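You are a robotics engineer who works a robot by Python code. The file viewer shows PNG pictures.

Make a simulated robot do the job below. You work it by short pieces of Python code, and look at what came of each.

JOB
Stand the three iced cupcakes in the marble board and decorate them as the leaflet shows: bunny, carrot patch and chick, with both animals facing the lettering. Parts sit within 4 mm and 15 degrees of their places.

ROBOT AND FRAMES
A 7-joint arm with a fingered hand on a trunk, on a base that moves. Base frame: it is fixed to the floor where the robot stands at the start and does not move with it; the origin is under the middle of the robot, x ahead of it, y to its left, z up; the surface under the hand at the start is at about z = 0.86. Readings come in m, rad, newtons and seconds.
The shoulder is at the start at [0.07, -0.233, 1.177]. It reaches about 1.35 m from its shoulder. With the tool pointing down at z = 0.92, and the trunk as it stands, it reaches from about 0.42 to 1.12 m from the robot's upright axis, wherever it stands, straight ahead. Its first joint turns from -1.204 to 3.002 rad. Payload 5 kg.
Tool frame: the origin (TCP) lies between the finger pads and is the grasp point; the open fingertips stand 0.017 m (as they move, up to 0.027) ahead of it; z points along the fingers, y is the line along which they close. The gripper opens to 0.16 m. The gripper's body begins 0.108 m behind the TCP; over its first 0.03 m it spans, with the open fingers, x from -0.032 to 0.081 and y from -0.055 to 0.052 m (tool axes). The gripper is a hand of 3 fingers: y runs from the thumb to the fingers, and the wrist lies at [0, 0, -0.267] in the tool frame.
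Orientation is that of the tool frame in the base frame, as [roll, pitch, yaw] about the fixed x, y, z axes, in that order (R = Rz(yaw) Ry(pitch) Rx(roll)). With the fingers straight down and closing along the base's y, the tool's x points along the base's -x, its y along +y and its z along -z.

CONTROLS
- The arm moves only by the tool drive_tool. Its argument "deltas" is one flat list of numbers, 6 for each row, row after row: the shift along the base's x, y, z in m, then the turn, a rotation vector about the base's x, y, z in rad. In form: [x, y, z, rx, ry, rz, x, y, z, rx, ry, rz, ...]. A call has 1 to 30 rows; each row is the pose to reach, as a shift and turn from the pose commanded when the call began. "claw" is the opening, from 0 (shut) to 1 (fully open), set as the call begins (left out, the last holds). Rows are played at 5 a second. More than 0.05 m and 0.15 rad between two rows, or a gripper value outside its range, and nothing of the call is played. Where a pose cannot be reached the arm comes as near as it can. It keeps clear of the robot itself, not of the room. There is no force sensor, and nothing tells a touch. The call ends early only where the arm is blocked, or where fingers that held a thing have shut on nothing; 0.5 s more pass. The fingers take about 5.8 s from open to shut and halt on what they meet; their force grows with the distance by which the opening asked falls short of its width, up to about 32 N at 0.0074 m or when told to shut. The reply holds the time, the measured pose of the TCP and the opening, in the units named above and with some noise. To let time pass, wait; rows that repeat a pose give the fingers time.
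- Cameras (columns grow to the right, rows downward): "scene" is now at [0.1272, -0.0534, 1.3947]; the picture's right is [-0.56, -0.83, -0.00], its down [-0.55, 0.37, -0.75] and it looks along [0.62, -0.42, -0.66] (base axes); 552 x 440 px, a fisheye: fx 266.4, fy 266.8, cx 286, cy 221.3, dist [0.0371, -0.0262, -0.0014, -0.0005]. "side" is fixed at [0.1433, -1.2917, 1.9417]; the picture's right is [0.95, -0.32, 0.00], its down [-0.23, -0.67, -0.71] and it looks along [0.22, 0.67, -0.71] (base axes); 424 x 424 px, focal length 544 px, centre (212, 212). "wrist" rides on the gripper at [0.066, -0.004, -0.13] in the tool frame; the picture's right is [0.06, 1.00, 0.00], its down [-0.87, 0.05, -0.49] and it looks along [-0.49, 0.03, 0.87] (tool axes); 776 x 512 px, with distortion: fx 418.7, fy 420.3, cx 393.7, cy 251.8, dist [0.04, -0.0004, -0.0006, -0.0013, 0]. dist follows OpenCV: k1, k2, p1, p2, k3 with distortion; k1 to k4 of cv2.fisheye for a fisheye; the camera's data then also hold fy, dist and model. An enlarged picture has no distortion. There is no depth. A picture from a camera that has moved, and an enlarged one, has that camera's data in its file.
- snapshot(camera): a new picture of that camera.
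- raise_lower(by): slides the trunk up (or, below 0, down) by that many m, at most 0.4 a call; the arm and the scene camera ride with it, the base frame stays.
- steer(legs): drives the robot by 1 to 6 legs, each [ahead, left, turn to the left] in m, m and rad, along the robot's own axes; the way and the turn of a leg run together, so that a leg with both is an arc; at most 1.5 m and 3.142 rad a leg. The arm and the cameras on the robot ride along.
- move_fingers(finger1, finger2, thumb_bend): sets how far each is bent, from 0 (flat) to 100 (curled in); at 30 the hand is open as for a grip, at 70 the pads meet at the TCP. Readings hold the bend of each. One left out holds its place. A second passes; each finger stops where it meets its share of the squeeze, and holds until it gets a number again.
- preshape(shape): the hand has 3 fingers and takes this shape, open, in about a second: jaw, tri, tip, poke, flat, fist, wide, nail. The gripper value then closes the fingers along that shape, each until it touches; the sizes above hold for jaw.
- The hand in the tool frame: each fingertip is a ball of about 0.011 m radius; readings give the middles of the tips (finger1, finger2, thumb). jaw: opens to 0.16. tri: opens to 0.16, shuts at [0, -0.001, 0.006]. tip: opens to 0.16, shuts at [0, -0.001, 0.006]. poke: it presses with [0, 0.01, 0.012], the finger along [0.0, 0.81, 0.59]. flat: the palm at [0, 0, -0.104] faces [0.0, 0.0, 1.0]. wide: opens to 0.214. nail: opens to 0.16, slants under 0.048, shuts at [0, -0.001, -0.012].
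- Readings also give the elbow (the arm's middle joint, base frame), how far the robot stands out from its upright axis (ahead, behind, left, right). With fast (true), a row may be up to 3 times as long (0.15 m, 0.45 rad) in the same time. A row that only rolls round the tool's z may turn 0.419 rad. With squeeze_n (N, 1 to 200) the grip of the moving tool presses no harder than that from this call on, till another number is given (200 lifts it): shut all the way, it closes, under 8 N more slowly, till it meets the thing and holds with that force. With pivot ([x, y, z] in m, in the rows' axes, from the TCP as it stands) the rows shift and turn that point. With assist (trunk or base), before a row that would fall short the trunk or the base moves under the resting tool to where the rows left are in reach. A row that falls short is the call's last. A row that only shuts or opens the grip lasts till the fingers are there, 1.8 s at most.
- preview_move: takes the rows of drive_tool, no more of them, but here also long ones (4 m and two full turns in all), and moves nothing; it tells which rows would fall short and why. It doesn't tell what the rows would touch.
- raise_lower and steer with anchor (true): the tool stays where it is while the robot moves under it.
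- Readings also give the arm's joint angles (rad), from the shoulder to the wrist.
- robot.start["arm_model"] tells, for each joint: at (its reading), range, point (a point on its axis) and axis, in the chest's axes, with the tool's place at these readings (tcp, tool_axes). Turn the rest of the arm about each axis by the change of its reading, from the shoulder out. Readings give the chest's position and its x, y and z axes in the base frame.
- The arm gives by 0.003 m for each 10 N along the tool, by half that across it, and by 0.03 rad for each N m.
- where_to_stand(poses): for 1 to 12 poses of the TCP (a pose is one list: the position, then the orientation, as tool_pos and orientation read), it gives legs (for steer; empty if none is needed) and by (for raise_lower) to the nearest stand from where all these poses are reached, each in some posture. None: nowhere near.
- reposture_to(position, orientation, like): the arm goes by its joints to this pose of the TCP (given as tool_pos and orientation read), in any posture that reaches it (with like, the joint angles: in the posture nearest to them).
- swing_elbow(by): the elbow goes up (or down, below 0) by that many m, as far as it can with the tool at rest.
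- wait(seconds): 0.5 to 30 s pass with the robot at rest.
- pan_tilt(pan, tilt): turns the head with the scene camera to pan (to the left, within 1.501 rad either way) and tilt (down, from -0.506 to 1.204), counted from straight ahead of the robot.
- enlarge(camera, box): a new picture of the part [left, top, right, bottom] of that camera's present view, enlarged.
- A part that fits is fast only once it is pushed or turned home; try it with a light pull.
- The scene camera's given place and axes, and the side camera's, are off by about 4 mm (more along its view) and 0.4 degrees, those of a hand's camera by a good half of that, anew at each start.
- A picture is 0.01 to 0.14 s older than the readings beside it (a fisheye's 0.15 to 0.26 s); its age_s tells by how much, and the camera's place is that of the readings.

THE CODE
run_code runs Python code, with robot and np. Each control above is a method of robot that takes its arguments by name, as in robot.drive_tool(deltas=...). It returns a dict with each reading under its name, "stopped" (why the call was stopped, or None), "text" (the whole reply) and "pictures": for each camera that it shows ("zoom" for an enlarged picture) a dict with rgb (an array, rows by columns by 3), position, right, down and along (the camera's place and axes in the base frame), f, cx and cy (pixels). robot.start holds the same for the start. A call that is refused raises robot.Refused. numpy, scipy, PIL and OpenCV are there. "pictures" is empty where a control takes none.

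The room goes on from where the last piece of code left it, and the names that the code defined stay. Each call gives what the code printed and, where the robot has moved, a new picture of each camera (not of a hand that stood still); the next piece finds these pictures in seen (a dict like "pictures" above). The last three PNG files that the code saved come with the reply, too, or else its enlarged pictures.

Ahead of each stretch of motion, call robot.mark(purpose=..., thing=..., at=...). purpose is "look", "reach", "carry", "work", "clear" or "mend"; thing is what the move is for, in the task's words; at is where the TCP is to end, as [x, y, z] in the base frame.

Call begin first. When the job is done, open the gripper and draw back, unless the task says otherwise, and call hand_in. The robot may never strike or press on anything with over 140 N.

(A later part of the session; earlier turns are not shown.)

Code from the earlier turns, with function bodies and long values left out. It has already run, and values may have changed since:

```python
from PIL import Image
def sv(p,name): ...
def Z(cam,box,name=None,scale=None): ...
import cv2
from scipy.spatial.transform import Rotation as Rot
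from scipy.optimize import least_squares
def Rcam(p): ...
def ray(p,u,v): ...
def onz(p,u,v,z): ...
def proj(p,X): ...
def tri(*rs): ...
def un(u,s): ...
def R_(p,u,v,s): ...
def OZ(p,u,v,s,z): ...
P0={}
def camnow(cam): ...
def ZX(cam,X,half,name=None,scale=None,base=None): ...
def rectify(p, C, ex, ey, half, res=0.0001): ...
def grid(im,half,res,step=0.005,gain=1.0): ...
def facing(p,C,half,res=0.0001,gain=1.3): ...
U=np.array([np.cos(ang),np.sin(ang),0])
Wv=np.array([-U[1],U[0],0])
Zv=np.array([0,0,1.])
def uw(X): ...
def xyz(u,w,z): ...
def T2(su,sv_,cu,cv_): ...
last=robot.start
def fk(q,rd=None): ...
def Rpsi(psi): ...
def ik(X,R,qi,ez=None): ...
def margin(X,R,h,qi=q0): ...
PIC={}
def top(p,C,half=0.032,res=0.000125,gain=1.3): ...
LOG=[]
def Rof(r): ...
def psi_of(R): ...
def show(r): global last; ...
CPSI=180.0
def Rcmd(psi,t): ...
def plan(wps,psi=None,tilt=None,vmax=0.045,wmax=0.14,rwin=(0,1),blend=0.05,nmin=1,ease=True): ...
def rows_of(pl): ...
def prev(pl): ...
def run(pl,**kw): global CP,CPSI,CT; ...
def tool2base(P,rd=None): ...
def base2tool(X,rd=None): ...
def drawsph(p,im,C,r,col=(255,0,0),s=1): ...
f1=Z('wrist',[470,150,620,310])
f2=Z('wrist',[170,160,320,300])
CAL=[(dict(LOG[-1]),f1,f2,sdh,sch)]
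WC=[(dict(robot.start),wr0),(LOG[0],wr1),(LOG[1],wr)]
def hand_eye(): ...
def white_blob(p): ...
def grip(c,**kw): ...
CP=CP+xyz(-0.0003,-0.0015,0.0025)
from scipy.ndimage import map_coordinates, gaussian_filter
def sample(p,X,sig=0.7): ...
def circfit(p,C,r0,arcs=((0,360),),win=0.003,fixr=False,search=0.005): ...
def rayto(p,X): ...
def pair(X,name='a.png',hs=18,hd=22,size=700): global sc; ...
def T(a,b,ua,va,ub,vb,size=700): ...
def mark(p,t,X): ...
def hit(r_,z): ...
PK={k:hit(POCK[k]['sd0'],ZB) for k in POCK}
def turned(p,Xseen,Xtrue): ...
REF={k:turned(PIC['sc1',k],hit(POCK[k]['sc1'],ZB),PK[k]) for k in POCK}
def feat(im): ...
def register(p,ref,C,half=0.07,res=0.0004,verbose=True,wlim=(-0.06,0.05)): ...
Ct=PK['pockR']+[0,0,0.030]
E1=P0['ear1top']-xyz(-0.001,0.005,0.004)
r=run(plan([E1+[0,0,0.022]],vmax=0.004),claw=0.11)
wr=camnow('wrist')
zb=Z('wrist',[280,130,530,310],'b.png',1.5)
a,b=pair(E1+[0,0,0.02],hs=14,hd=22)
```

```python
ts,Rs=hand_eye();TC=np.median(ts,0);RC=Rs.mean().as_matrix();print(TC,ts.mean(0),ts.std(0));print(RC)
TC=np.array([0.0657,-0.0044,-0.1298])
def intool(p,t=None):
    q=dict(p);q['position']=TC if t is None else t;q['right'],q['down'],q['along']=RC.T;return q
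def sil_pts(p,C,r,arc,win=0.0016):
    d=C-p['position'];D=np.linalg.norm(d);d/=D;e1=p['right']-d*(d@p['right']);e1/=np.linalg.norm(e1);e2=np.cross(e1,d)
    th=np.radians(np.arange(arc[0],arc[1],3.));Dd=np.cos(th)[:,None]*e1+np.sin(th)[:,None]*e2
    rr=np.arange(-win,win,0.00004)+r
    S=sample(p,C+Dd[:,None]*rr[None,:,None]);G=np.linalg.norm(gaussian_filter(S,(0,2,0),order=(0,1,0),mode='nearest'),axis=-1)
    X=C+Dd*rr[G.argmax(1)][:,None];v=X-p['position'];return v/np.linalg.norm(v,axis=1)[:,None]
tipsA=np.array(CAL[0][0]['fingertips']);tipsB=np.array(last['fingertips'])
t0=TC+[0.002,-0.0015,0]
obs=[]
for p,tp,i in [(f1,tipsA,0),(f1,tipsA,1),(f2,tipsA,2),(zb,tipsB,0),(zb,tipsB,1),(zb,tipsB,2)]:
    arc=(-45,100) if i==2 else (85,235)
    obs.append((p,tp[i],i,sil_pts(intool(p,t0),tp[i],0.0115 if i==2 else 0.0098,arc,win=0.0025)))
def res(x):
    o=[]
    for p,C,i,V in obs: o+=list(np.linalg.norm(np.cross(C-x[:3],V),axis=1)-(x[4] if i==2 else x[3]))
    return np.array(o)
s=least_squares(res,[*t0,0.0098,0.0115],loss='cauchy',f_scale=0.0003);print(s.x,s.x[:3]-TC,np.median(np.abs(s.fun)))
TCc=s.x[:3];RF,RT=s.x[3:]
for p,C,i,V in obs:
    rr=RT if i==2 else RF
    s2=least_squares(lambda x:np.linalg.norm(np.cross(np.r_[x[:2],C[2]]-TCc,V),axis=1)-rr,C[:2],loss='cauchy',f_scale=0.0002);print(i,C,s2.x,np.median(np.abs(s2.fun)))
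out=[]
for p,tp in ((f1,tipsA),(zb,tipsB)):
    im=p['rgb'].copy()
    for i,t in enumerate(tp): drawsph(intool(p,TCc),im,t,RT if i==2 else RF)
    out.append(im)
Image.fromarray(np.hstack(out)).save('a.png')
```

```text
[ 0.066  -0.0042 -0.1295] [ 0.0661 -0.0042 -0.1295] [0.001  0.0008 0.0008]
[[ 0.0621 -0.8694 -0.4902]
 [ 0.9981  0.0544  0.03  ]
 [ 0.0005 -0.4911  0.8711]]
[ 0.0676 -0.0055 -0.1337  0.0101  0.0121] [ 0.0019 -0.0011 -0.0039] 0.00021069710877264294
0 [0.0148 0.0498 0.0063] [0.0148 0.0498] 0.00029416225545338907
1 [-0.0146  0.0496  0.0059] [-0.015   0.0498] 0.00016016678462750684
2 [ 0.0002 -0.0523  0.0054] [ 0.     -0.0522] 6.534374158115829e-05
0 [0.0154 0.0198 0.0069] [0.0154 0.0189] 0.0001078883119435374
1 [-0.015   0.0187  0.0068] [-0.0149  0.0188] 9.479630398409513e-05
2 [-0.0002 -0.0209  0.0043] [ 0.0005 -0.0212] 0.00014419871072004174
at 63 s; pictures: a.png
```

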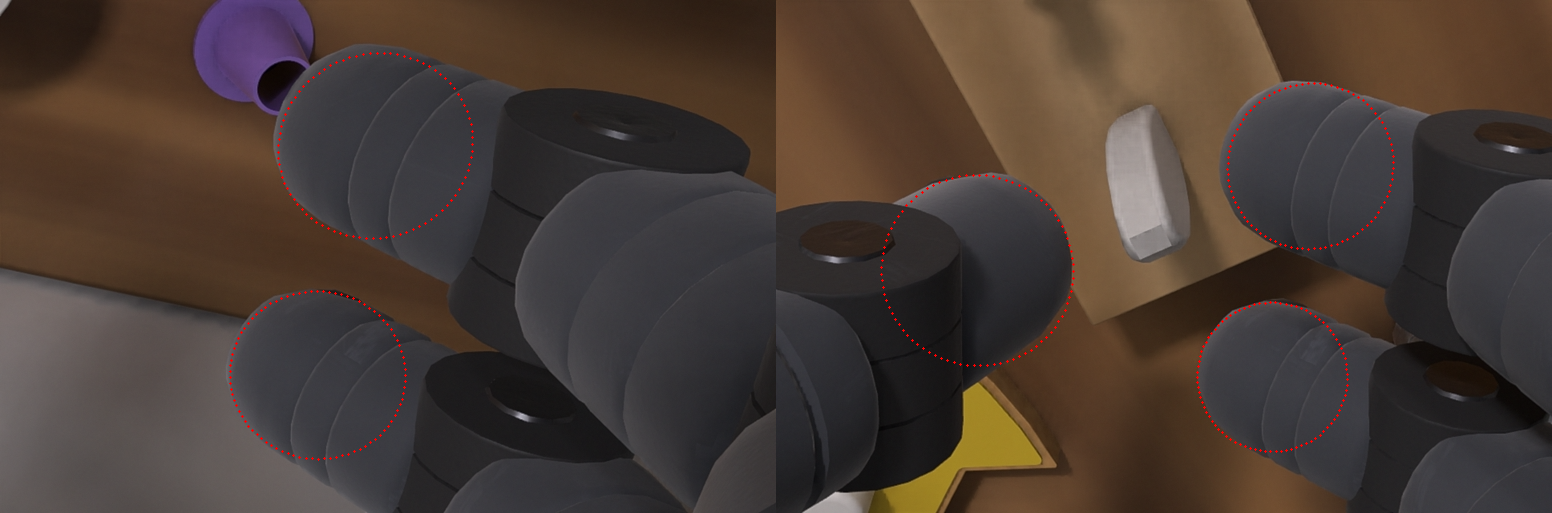

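```python
def inarm(p):
    # wrist picture posed by the commanded position and the read orientation
    R=Rof(last);q=dict(p);q['position']=CP+R@TCc;q['right'],q['down'],q['along']=(R@RC).T;return q
w=inarm(zb)
Et=OZ(w,562,363,1.5,0.9272);print('ear top',uw(Et))
ZS=0.8832
c1=OZ(w,478,486,1.5,ZS);c2=OZ(w,207,0,1.5,ZS);c3=OZ(w,708,0,1.5,ZS);c4=OZ(w,757,118,1.5,ZS)
d=c2-c1;d/=np.linalg.norm(d);print('strip dir',np.degrees(np.arctan2(d[1],d[0])),'width',np.cross(d,c3-c1)[2],np.cross(d,c4-c1)[2],uw(c1))
print('base',uw(OZ(w,533,165,1.5,ZS)-0.0055*d))
psi=198.4
tgt=Et-[0,0,0.014]-Rpsi(psi)@np.array([0.0082,0,0])
print(uw(tgt-CP))
mark('reach','first bunny ear',tgt)
r=run(plan([np.r_[tgt[:2],CP[2]-0.006],tgt],psi=psi,rwin=(0,0.4),vmax=0.01,blend=0.004))
wr=camnow('wrist')
BOX=[300,130,510,290]
zb=Z('wrist',BOX,'b.png',1.5);PIC['w14','ear1']=inarm(zb)
a,b=pair(E1+[0,0,-0.01],hs=14,hd=18)
```

```text
ear top [-0.1997  0.6396  0.9272]
strip dir -131.08975920668493 width -0.04890391173652039 -0.04880413180475111 [-0.2256  0.6668  0.8832]
base [-0.1997  0.6399  0.8832]
[-0.0088  0.0047 -0.0336]
t 64.6 stop None uw [-0.2061  0.6442  0.9155] psi 198.20 z [ 0.0038  0.0017 -1.    ] w 0.0172 bend [66.0, 66.0, 66.0]
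  tips [[0.0154, 0.0198, 0.0069], [-0.015, 0.0187, 0.0068], [-0.0002, -0.0209, 0.0043]] q [1.606, 0.682, -2.039, 1.986, -1.155, -0.154, 0.948] elb [0.16 0.75 1.46] chest [0.007, -0.006, 1.456]
  err mm [ 0.2 -0.4  2.3] deg [ 0.1  -0.22 -0.2 ]
at 65 s; pictures: scene, wrist, side, b.png, a.png
```

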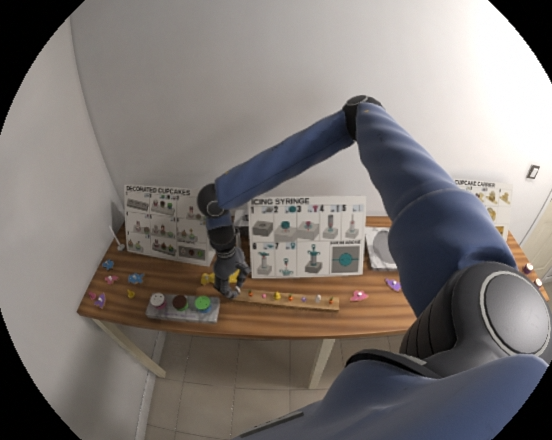

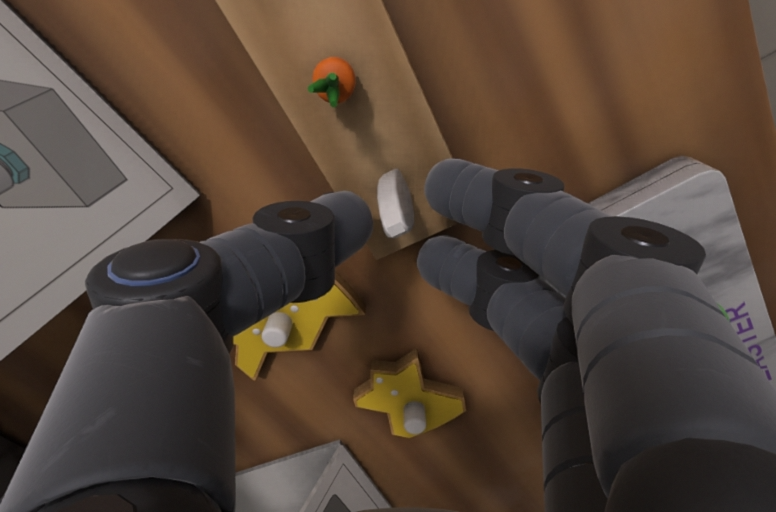

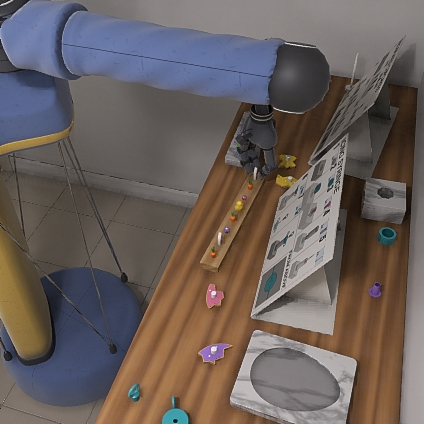

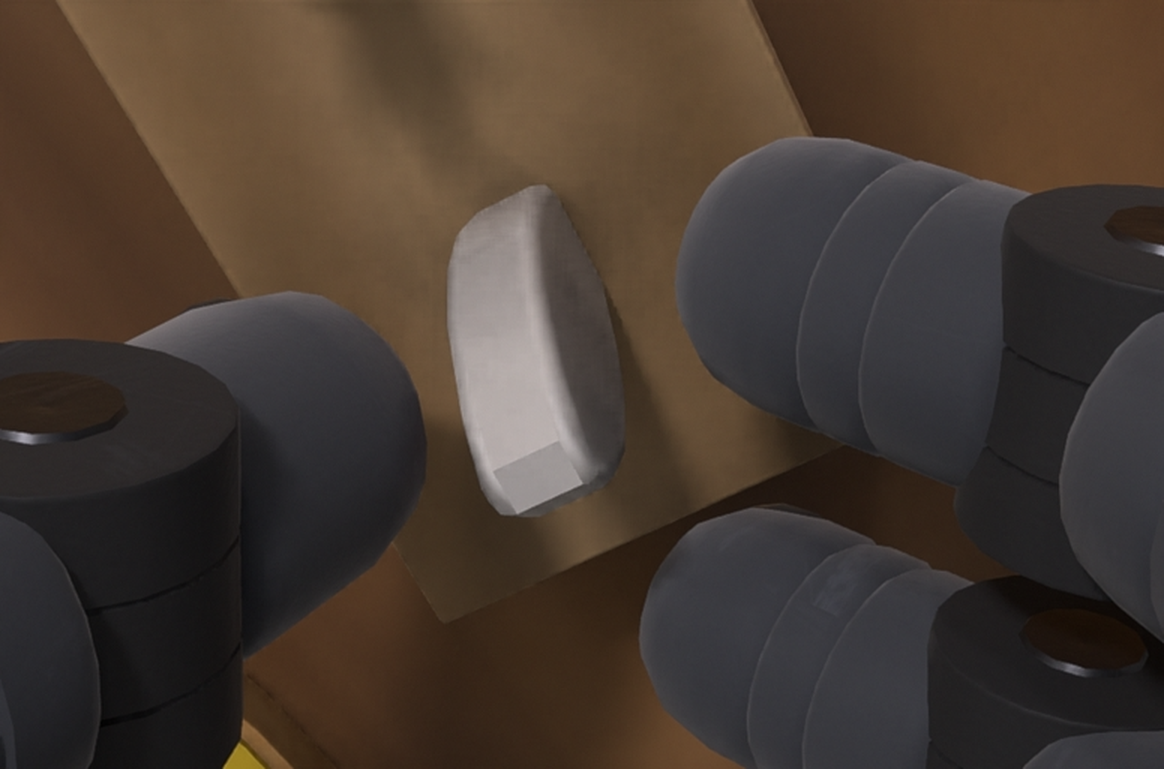

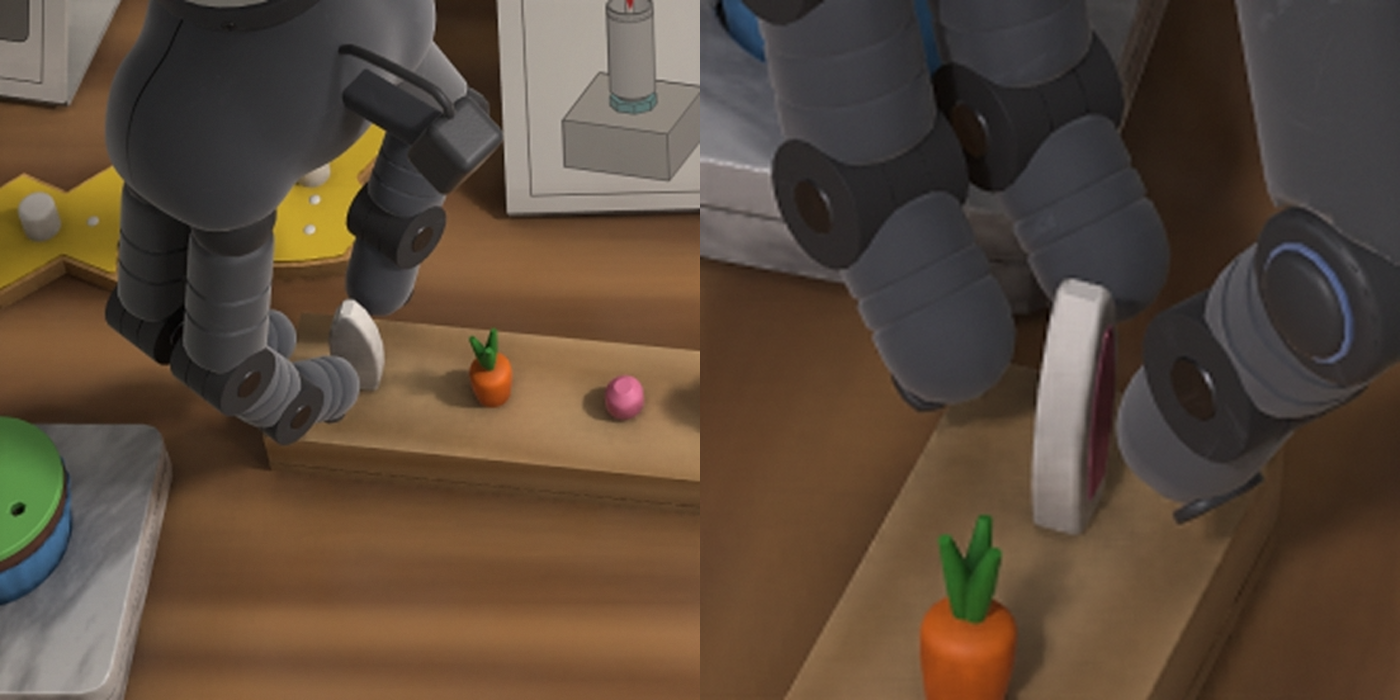

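```python
wt=intool(zb,TCc)
def strip_z(w,s,e1a,e1b,e2,z0):
    # height of the strip's top from its known width
    for _ in range(4):
        c1=OZ(w,*e1a,s,z0);c2=OZ(w,*e1b,s,z0);c3=OZ(w,*e2,s,z0);d=c2-c1;d/=np.linalg.norm(d)
        z0=w['position'][2]+(z0-w['position'][2])*0.0489/abs(np.cross(d,c3-c1)[2])
    return z0
zs=strip_z(wt,1.5,(444,624),(57,0),(815,137),0.03);print(zs)
et=OZ(wt,538,478,1.5,zs-0.044);print('top',et,'base',OZ(wt,505,199,1.5,zs)-0.0055*np.array([0.861,-0.509,0]))
if abs(et[0]-0.0082)<0.0015 and abs(et[1])<0.0013:
    r=grip(0,squeeze_n=6)
    zb=Z('wrist',BOX,'b.png',1.5);PIC['w15','ear1']=inarm(zb)
    a,b=pair(E1+[0,0,-0.01],hs=14,hd=18)
```

```text
0.028514667012189132
top [ 0.0091 -0.0012 -0.0155] base [ 0.0082 -0.0012  0.0285]
t 65.7 stop None uw [-0.206   0.6443  0.9155] psi 198.20 z [ 0.0026  0.0001 -1.    ] w 0.0011 bend [70.0, 71.0, 69.0]
  tips [[0.0148, 0.0111, 0.0056], [-0.0148, 0.007, 0.0045], [-0.0003, -0.0123, 0.0037]] q [1.606, 0.682, -2.039, 1.984, -1.155, -0.154, 0.948] elb [0.16 0.75 1.46] chest [0.0069, -0.006, 1.4561]
  err mm [ 0.2 -0.2  2.3] deg [ 0.   -0.15 -0.2 ]
at 66 s; pictures: scene, wrist, side, b.png, a.png
```

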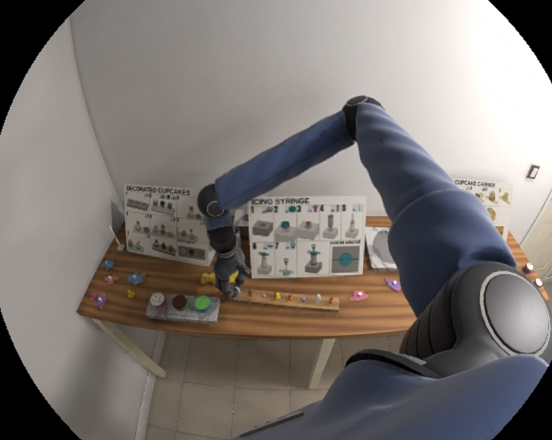

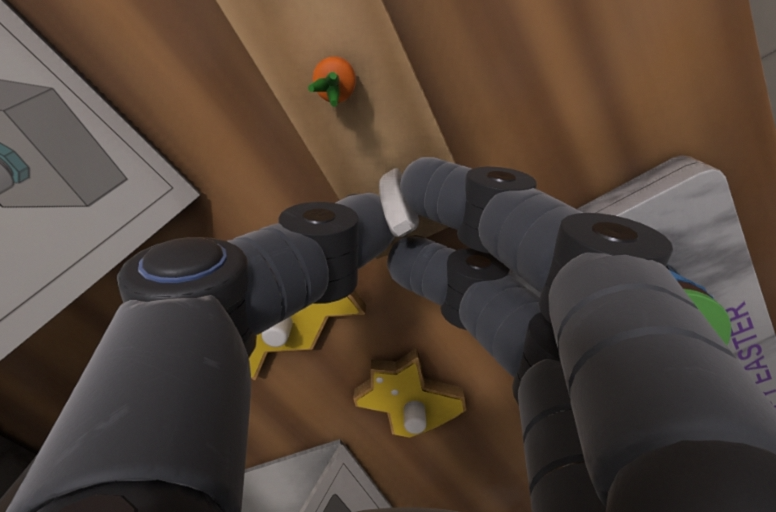

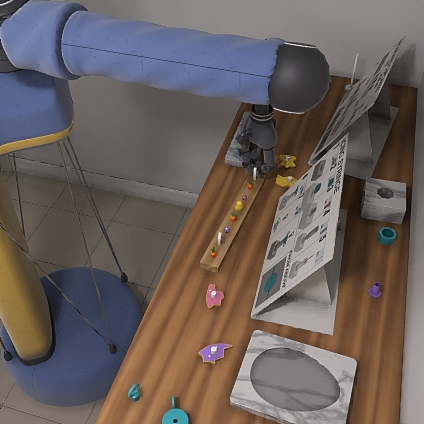

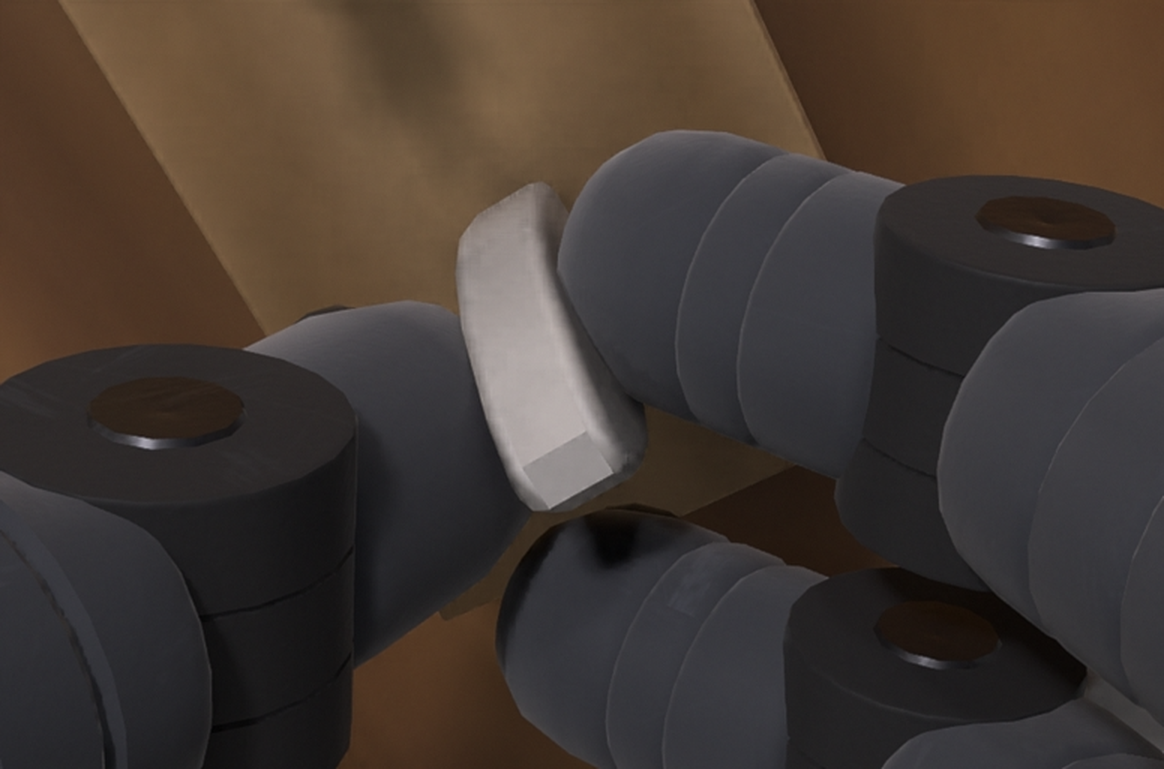

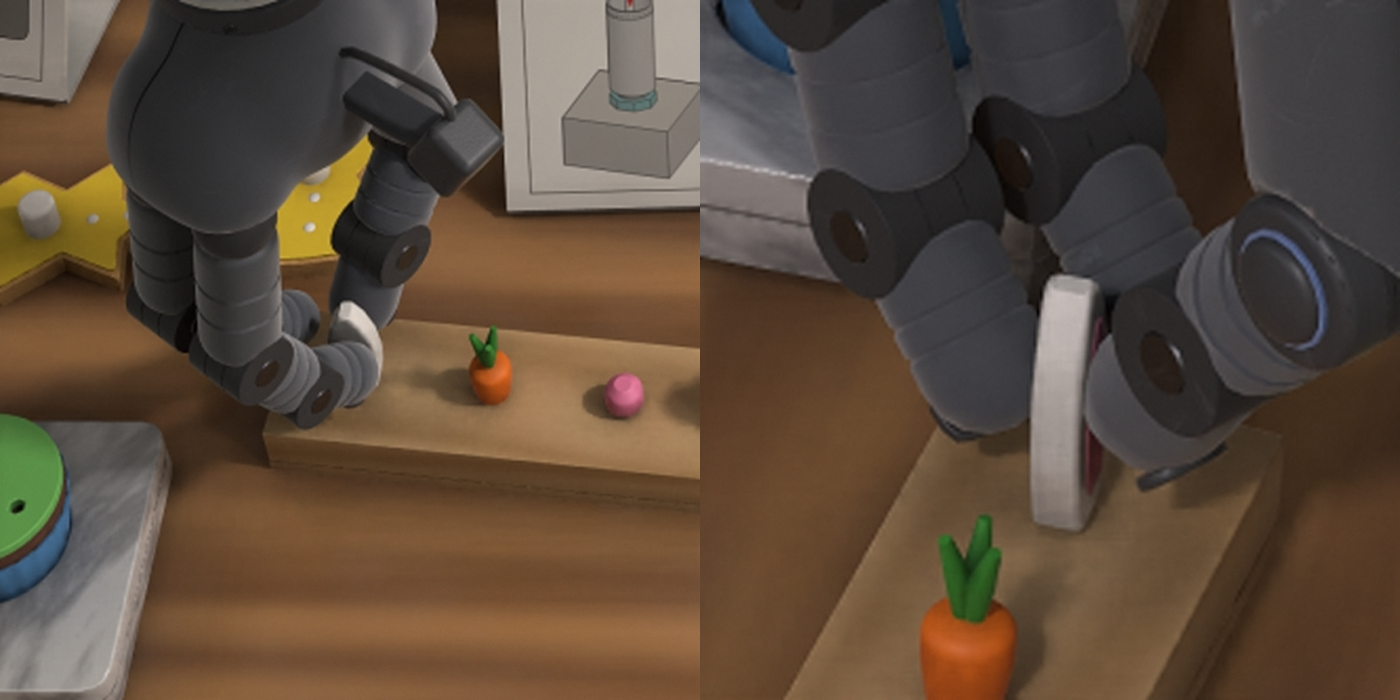

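```python
# where the holes are, from the fixed side camera and the registered head camera
sc=camnow('scene');ims=[]
for k in ['pockL','pockM','pockR']:
    pa=register(ZX('scene',PK[k]+[0,0,0.02],12,base=sc),REF[k],PK[k]);ims.append(top(pa,PK[k]+[0,0,0.030],gain=1.6))
Image.fromarray(np.hstack(ims)).save('c.png')
OFFT=xyz(-0.0003,0.0058,0.001)
slotR=PK['pockL']+xyz(0.0105,0.0115,0.030)
mark('carry','first bunny ear',slotR-OFFT+[0,0,0.029]-Rpsi(384.7)@np.array([0.0085,0,0]))
r=run(plan([CP+[0,0,0.03]],vmax=0.009))
zb=Z('wrist',BOX,'b.png',1.5);PIC['w16','ear1']=inarm(zb)
a,b=pair(E1+[0,0,0.0],hs=14,hd=18)
```

```text
reg n 52 shift [-2.03  1.22] mad [0.05 0.04]
  reg n 81 shift [-1.77  1.67] mad [0.07 0.03]
  reg n 73 shift [-1.46  2.37] mad [0.06 0.08]
t 67.3 stop None uw [-0.2061  0.6444  0.9439] psi 198.20 z [ 0.0038  0.0017 -1.    ] w 0.0011 bend [70.0, 72.0, 69.0]
  tips [[0.0148, 0.0111, 0.0056], [-0.0146, 0.006, 0.0052], [-0.0003, -0.0105, 0.0038]] q [1.641, 0.695, -2.016, 2.014, -1.19, -0.124, 0.967] elb [0.17 0.75 1.47] chest [0.0069, -0.006, 1.4561]
  err mm [ 0.1 -0.2  0.7] deg [ 0.1  -0.22 -0.2 ]
at 67 s; pictures: scene, wrist, side, c.png, b.png, a.png
```

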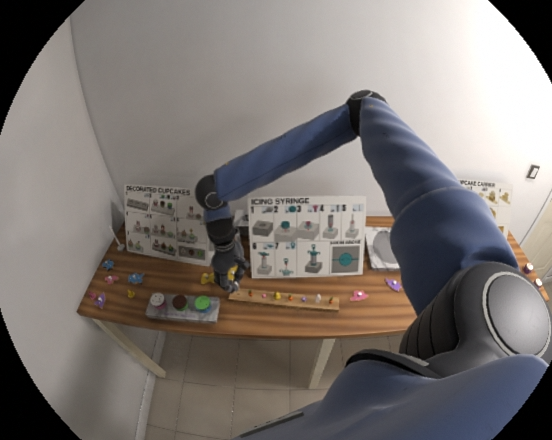

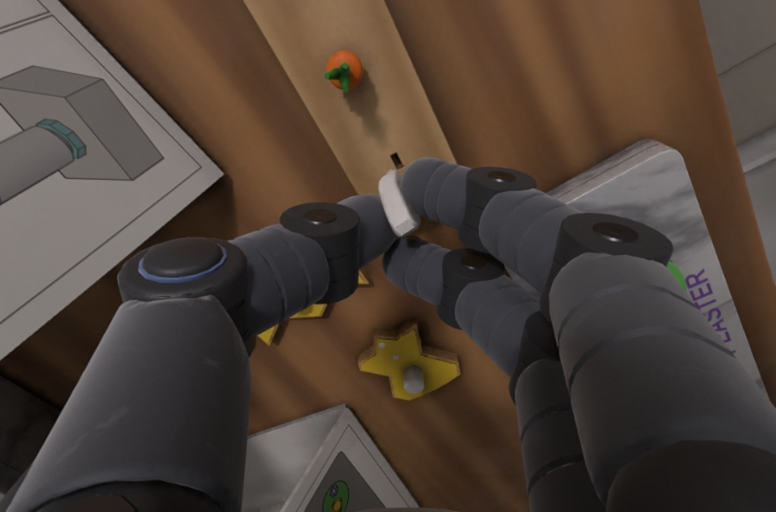

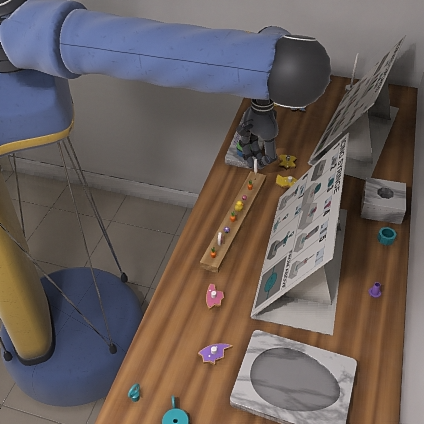

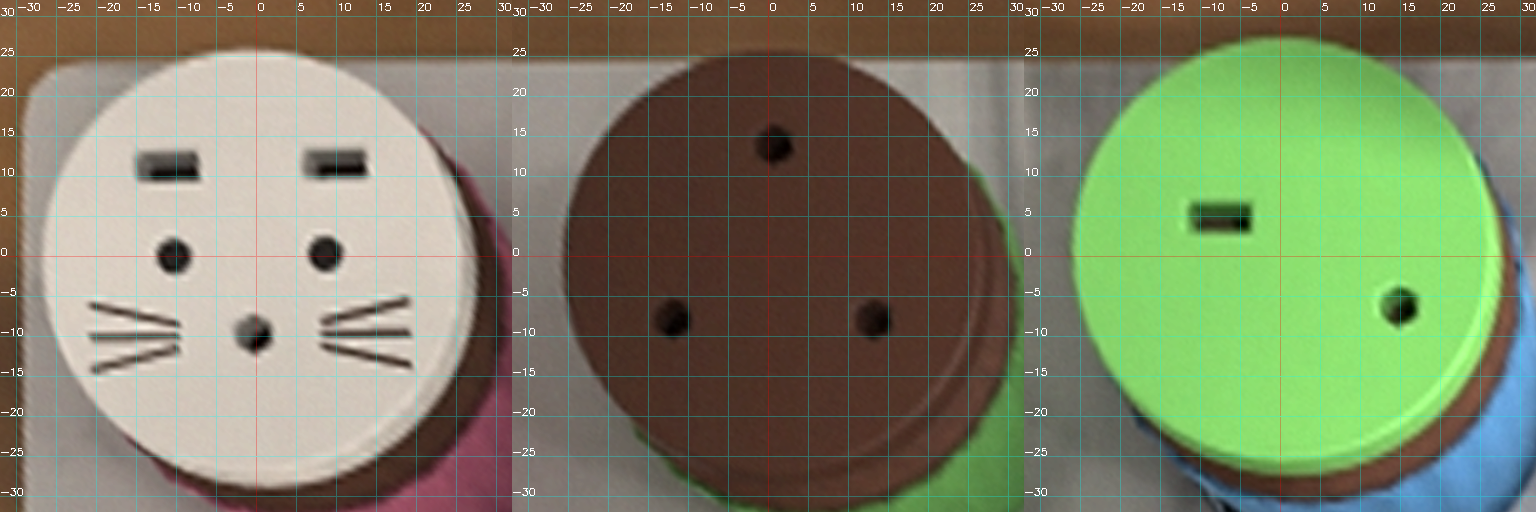

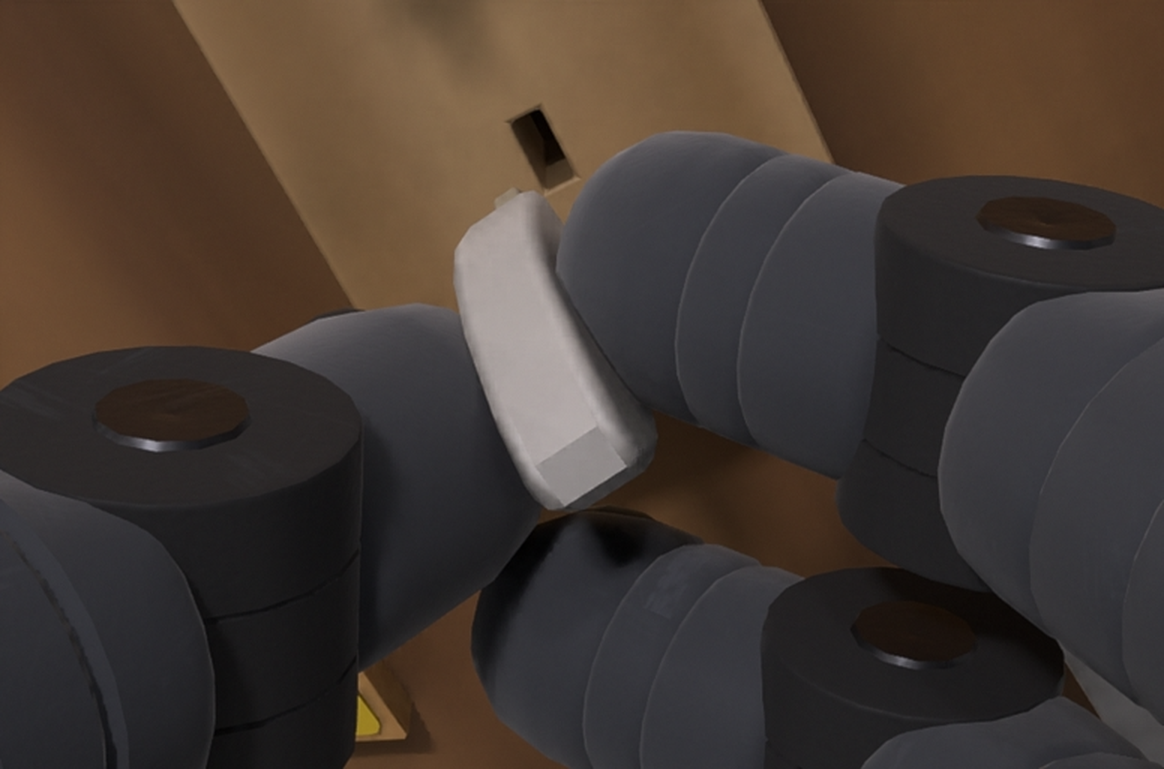

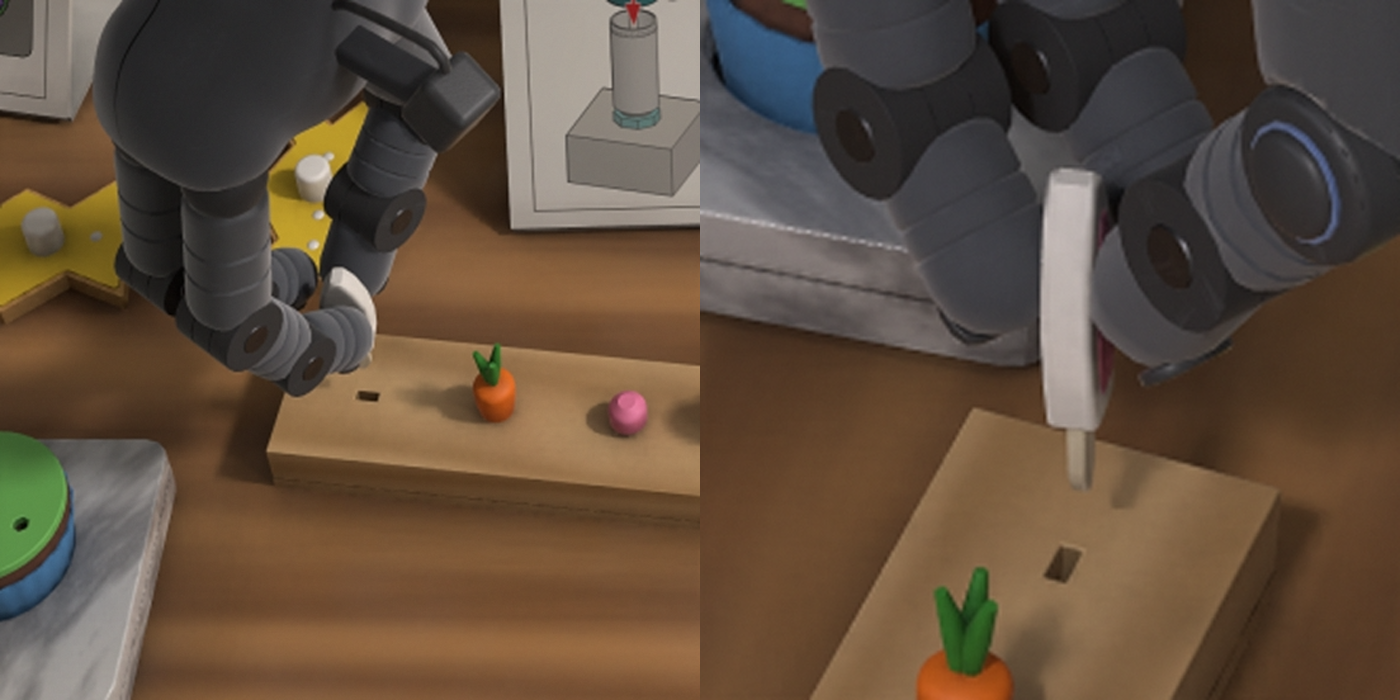

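```python
w14=intool(PIC['w14','ear1'],TCc);w16=intool(PIC['w16','ear1'],TCc)
zs=0.0295
top14=np.array([OZ(w14,u,v,1.5,zs-0.044) for u,v in [(494,473),(557,441),(583,484),(518,514)]])
print(top14,top14.mean(0),np.linalg.norm(top14[1]-top14[0]),np.linalg.norm(top14[2]-top14[1]))
tt=(top14[1]-top14[0]+top14[2]-top14[3]);print('yaw',np.degrees(np.arctan2(tt[0],tt[1])))
b14=OZ(w14,503,200,1.5,zs);print(b14,b14-top14.mean(0))
# side camera: the ear's axis, and the tab's length
for nm,(u,v) in dict(top=(1071,176),base=(1076,423),tip=(1082,487),slot=(1063.5,564)).items():
    o,d=R_(b,u-700,v,700/424);ou,du=uw(o),uw(d);print(nm,ou+du*(-0.1975-ou[0])/du[0])
def fitpose(obs,R0,t0,zprior=None,wz=1.0):
    # obs: (picture, model point, u, v, scale); residuals in mm at the object
    def f(x):
        R=Rot.from_rotvec(x[:3]).as_matrix()@R0;o=[]
        for p,m,u,v,s in obs:
            oo,d=R_(p,u,v,s);o+=list(np.cross(R@np.array(m)+x[3:]-oo,d)*1000)
        if zprior is not None: o.append(wz*(x[5]-zprior)*1000)
        o+=list(x[:3]*0.05)
        return o
    s=least_squares(f,[0,0,0,*t0]);return Rot.from_rotvec(s.x[:3]).as_matrix()@R0,s.x[3:],np.abs(s.fun).max()
# ear frame: x along the width (towards the wrist camera), y towards the pink face, z up
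c_,s_=np.cos(np.radians(30.6)),np.sin(np.radians(30.6))
RE0=np.array([[c_,-s_,0],[-s_,-c_,0],[0,0,-1]]).T;tE0=np.r_[top14.mean(0)[:2],zs];print(np.linalg.det(RE0))
EM=(np.vstack([top14,b14])-tE0)@RE0;print(EM*1000)
RE,tE,e=fitpose([(w16,m,u,v,1.5) for m,(u,v) in zip(EM,[(535,465),(597,427),(628,468),(566,506),(500,209)])],RE0,tE0,zs)
print(tE,e,np.degrees(Rot.from_matrix(RE0.T@RE).as_rotvec()))
```

```text
[[ 0.0088 -0.0041 -0.0145]
 [ 0.0114 -0.0001 -0.0145]
 [ 0.0083  0.0018 -0.0145]
 [ 0.0059 -0.0023 -0.0145]] [ 0.0086 -0.0012 -0.0145] 0.004714908468402857 0.003564002264720591
yaw 31.962270173830472
[ 0.0125 -0.0042  0.0295] [ 0.0039 -0.003   0.044 ]
top [-0.1975  0.6411  0.9584]
base [-0.1975  0.6446  0.9118]
tip [-0.1975  0.6462  0.8996]
slot [-0.1975  0.6443  0.8838]
1.0
[[ 1.6446  2.3916 44.    ]
 [ 1.8376 -2.3193 44.    ]
 [-1.7243 -2.4437 44.    ]
 [-1.7578  2.3714 44.    ]
 [ 4.8691  0.6005  0.    ]]
[ 0.0081 -0.001   0.0295] 0.13497964246397212 [ 3.9247 -0.3195  5.2522]
at 67 s; pictures: none, as the robot has not moved
```

```python
def decomp(R,near):
    ax=np.cross([0,0,-1.],R[:,2]);n=np.linalg.norm(ax);t=ax/n*np.arcsin(n) if n>1e-9 else np.zeros(3)
    ps=psi_of(Rot.from_rotvec(-t).as_matrix()@R);return near+(ps-near+180)%360-180,t
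def Rz(d): return Rot.from_rotvec([0,0,np.radians(d)]).as_matrix()
RFACE=np.c_[-U,-Wv,Zv]
Rt=Rz(0.7-0.6)@RFACE@RE.T;ps,tl=decomp(Rt,380);print(ps,np.degrees(uw(tl)))
slotR=PK['pockL']+xyz(0.0098,0.0115,0.030)
hov=slotR-OFFT+[0,0,0.0185]-Rt@tE
pl=plan([CP+[0,0,0.04],hov+[0,0,0.022],hov],psi=ps,tilt=tl,rwin=(0.03,0.95),vmax=0.04,wmax=0.148,blend=0.03);prev(pl)
r=run(pl)
wr=camnow('wrist')
zb=Z('wrist',BOX,'b.png',1.5);PIC['w17','ear1']=inarm(zb)
a,b=pair(slotR+[0,0,0.015],hs=12,hd=14)
```

```text
379.5456950870804 [ 3.9055 -0.492  -0.    ]
27 rows; would fall short: row 25, 26, 27 (row 25: joint 5, 7 at its end (1 is at the shoulder); short by 0.002 m and 1.134 rad; another posture of the arm reaches the last pose; with assist the robot looks for a place from which the rows are in reach)
fingertips at the last pose, as now bent (base frame): [[0.763, 0.042, 0.956], [0.733, 0.036, 0.955], [0.741, 0.057, 0.956]]
t 73.0 stop None uw [-0.4626  0.586   0.961 ] psi 19.60 z [ 0.0077  0.0654 -0.9978] w 0.0005 bend [70.0, 72.0, 69.0]
  tips [[0.0152, 0.0098, 0.0056], [-0.0146, 0.006, 0.0052], [0.0003, -0.0119, 0.0041]] q [1.812, 0.124, -2.224, 1.689, -0.972, 0.112, -1.948] elb [-0.13  0.66  1.57] chest [0.0073, -0.0024, 1.4562]
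  err mm [0.3 0.5 1.3] deg [-0.16  0.05 -0.  ]
at 73 s; pictures: scene, wrist, side, b.png, a.png
```

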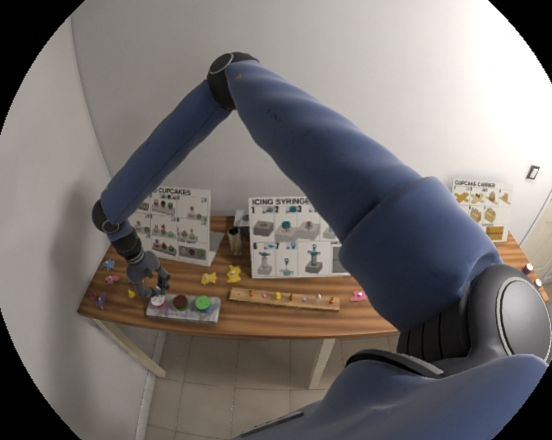

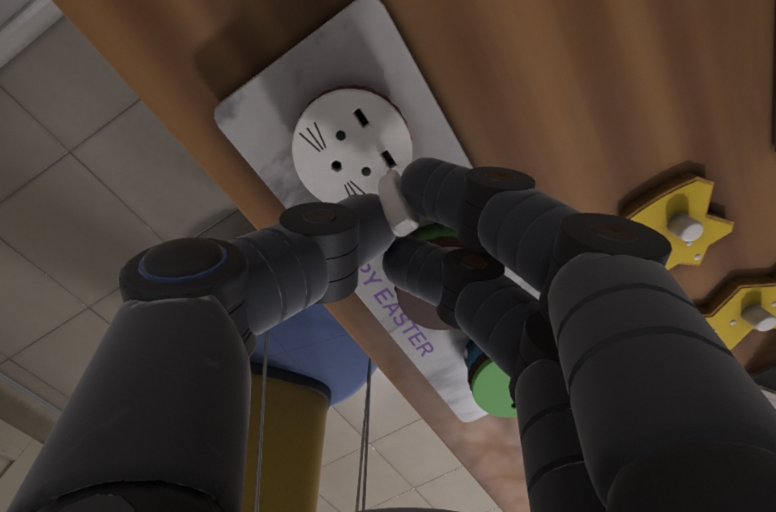

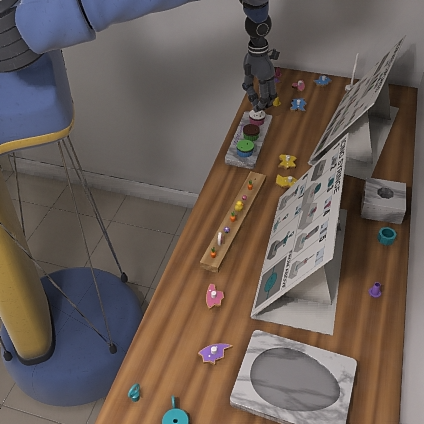

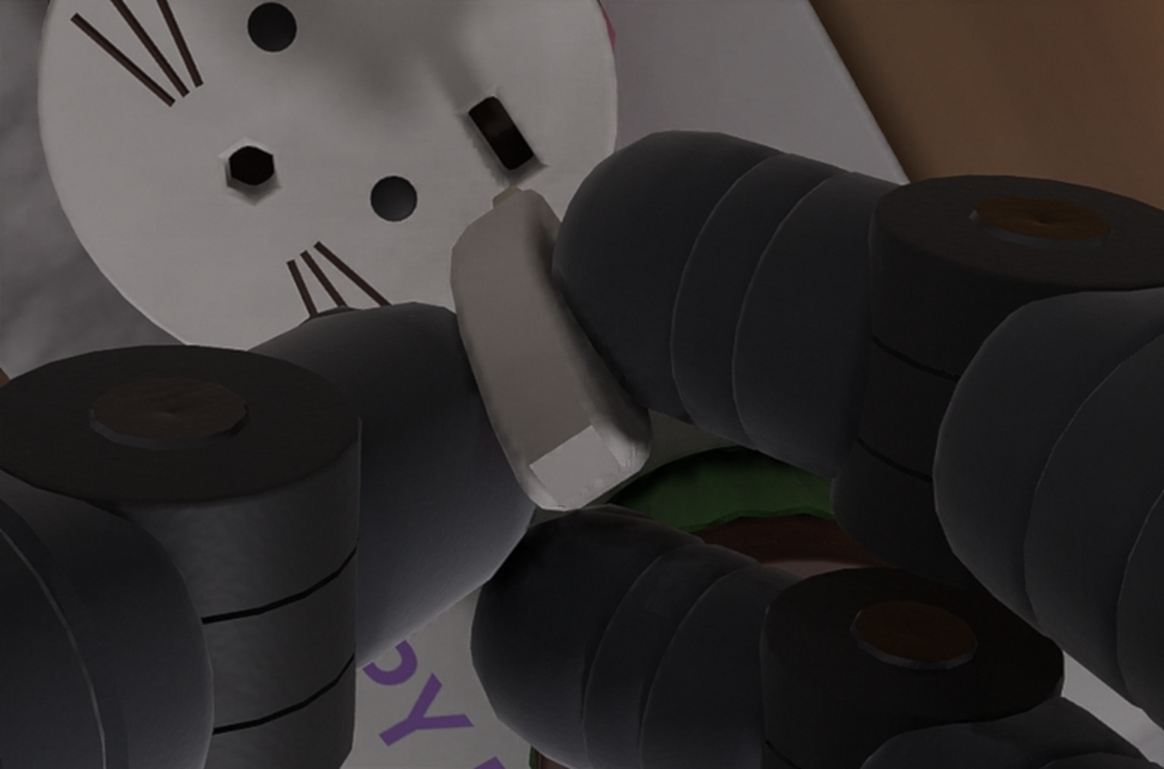

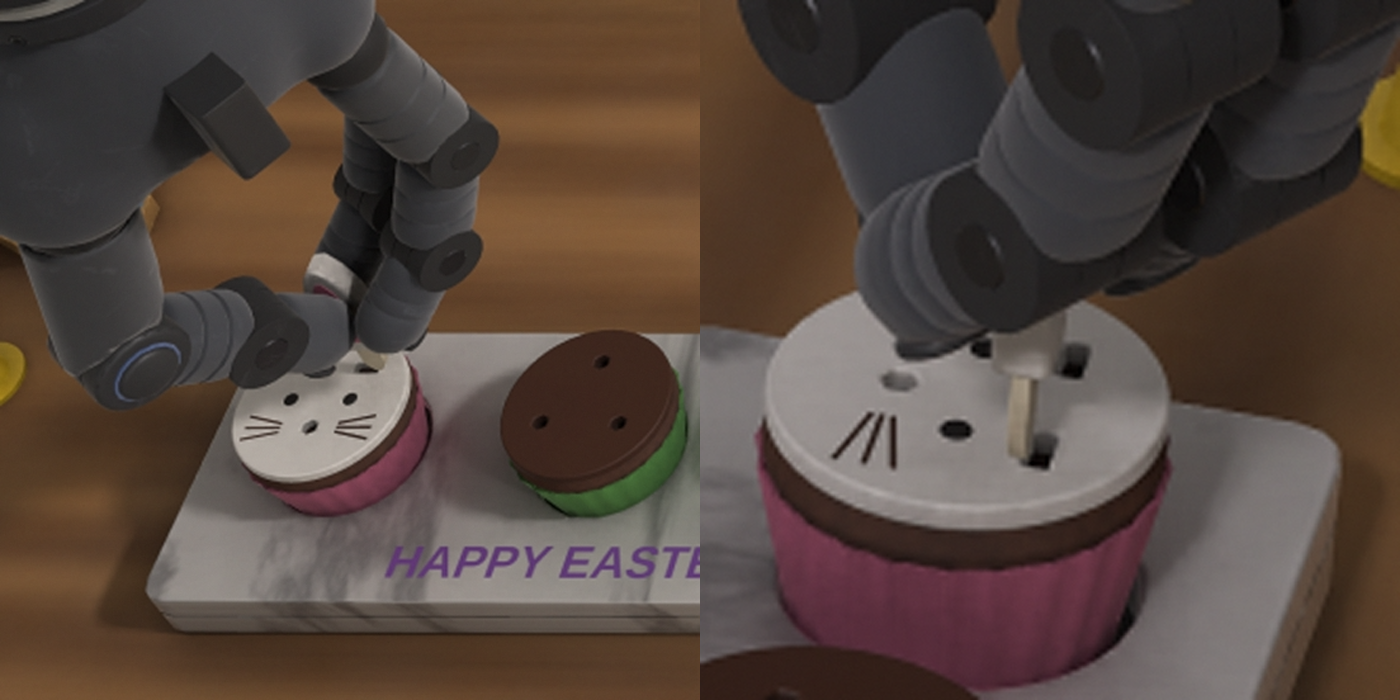

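```python
BUN=dict(eyeL=(-9.48,0),eyeR=(9.48,0),nose=(0,-9.48),slotL=(-10.53,11.58),slotR=(10.53,11.58))
def cupfit(w,s,picks,model,C0):
    def f(x):
        o=[]
        for k,(u,v) in picks.items():
            oo,d=R_(w,u,v,s);m=model[k];o+=list(np.cross(x[:3]+Rz(x[3])@xyz(m[0],m[1],0)/1000-oo,d)*1000)
        return o
    r_=least_squares(f,[*C0,0]);x=r_.x
    return {k:x[:3]+Rz(x[3])@xyz(m[0],m[1],0)/1000 for k,m in model.items()},x,np.abs(r_.fun).max()
w=PIC['w17','ear1']
H,x,e=cupfit(w,1.5,dict(eyeL=(272,26.5),eyeR=(393.5,198.5),nose=(251,169),slotR=(502,134)),BUN,PK['pockL']);print(uw(x[:3]),x[3],e,'OFFT',uw(slotR-H['slotR']))
RE,tE,e=fitpose([(intool(w,TCc),m,u,v,1.5) for m,(u,v) in zip(EM,[(530,464),(592,425),(623,466),(560,505),(497,207)])],RE0,tE0,zs);print(tE,e)
Rw=Rof(last)@RE;base=CP+Rof(last)@tE;tip=base-0.0125*Rw[:,2]
print('axis',np.degrees(uw(Rw[:,2]))[:2],'yaw',np.degrees(np.arcsin(-uw(Rw[:,0])[1])),'tip-slot',uw(tip-H['slotR'])*1000)
a=register(a,REF['pockL'],PK['pockL'])
def crop2(a,b,X,name='a.png',half=0.02,marks=()):
    out=[]
    for p in (a,b):
        d=X-p['position'];d/=np.linalg.norm(d);ex=np.cross(d,Zv);ex/=np.linalg.norm(ex);ey=np.cross(ex,d)
        im=rectify(p,X,ex,ey,half,half/350);im=grid(im,half,half/350,gain=1.5)
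        for M in marks:
            v=M-p['position'];Q=p['position']+v*((X-p['position'])@d)/(v@d)-X
            cv2.circle(im,(int(round(349.5+Q@ex/(half/350))),int(round(349.5-Q@ey/(half/350)))),3,(0,0,255),-1)
        out.append(im)
    Image.fromarray(np.hstack(out)).save(name)
sh=slotR-H['slotR']
crop2(a,b,slotR,marks=[tip+sh,tip+sh+0.002*Rw[:,0],tip+sh-0.002*Rw[:,0],base+sh-0.005*Rw[:,0]])
```

```text
[-0.4847  0.5801  0.9095] 1.2649293275121292 0.2415727278882729 OFFT [0.0043 0.0052 0.0035]
[ 0.0083 -0.0013  0.0295] 0.11616690255504764
axis [0.0545 0.0042] yaw 0.17628978765262437 tip-slot [ 4.3073 -0.7681  8.493 ]
  reg n 50 shift [-2.25  1.1 ] mad [0.07 0.03]
at 73 s; pictures: a.png
```

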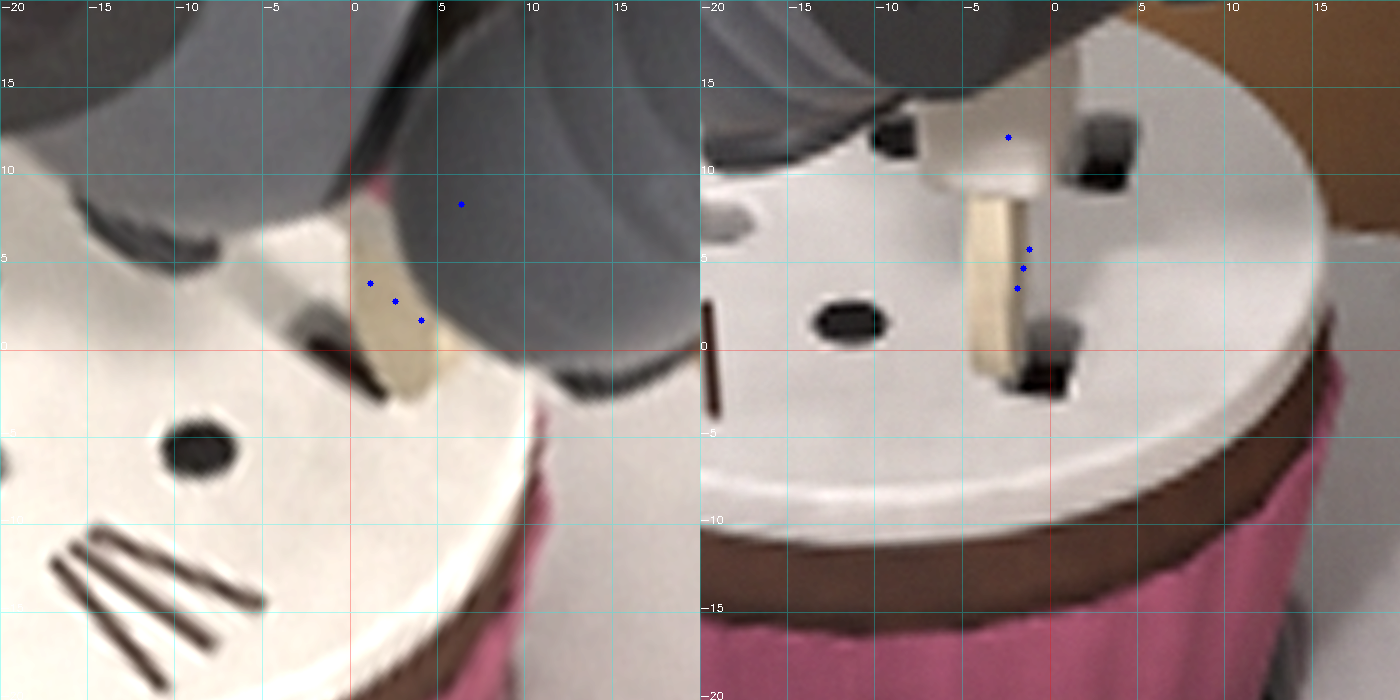

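```python
def axes(p,X):
    d=X-p['position'];d/=np.linalg.norm(d);ex=np.cross(d,Zv);ex/=np.linalg.norm(ex);return ex,np.cross(ex,d),d
def fuse(X,items,wrist=None):
    A=[];y=[]
    for p,(dx,dy),(wx,wy) in items:
        ex,ey,_=axes(p,X);A+=[ex*wx,ey*wy];y+=[dx*wx,dy*wy]
    if wrist is not None:
        w,Xw,off,k=wrist;ex,ey,_=axes(w,Xw);A+=[ex*k,ey*k];y+=[off@ex*1000*k,off@ey*1000*k]
    A=np.array(A);y=np.array(y);s=np.linalg.lstsq(A,y,rcond=None)[0];print('  offset',uw(s),'res',np.round(A@s-y,2));return s/1000
off=fuse(slotR,[(a,(2.8,-1.4),(0.6,0.6)),(b,(-2.6,0.0),(1,0.6))],(w,H['slotR'],tip-H['slotR'],1))
tgt=CP-off+[0,0,0.002]
r=run(plan([tgt],psi=CPSI+0.8,vmax=0.003))
zb=Z('wrist',BOX,'b.png',1.5);PIC['w18','ear1']=w=inarm(zb)
a,b=pair(slotR+[0,0,0.015],name=None,hs=12,hd=14);a=register(a,REF['pockL'],PK['pockL'])
crop2(a,b,slotR,marks=[H[k]+sh for k in H])
```

```text
offset [ 5.5326 -1.4934  3.6057] res [ 0.11 -0.02  0.17 -0.01  0.2   0.05]
t 73.7 stop None uw [-0.4684  0.5873  0.9583] psi 20.05 z [ 0.006   0.0638 -0.9979] w 0.0005 bend [70.0, 72.0, 69.0]
  tips [[0.0152, 0.0098, 0.0056], [-0.0146, 0.006, 0.0052], [0.0003, -0.0119, 0.0041]] q [1.806, 0.115, -2.224, 1.67, -0.97, 0.119, -1.962] elb [-0.13  0.66  1.57] chest [0.0074, -0.0023, 1.4562]
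  err mm [-0.1  0.3  0.2] deg [-0.24  0.17 -0.34]
  reg n 50 shift [-2.11  1.23] mad [0.03 0.04]
at 74 s; pictures: scene, wrist, side, b.png, a.png
```

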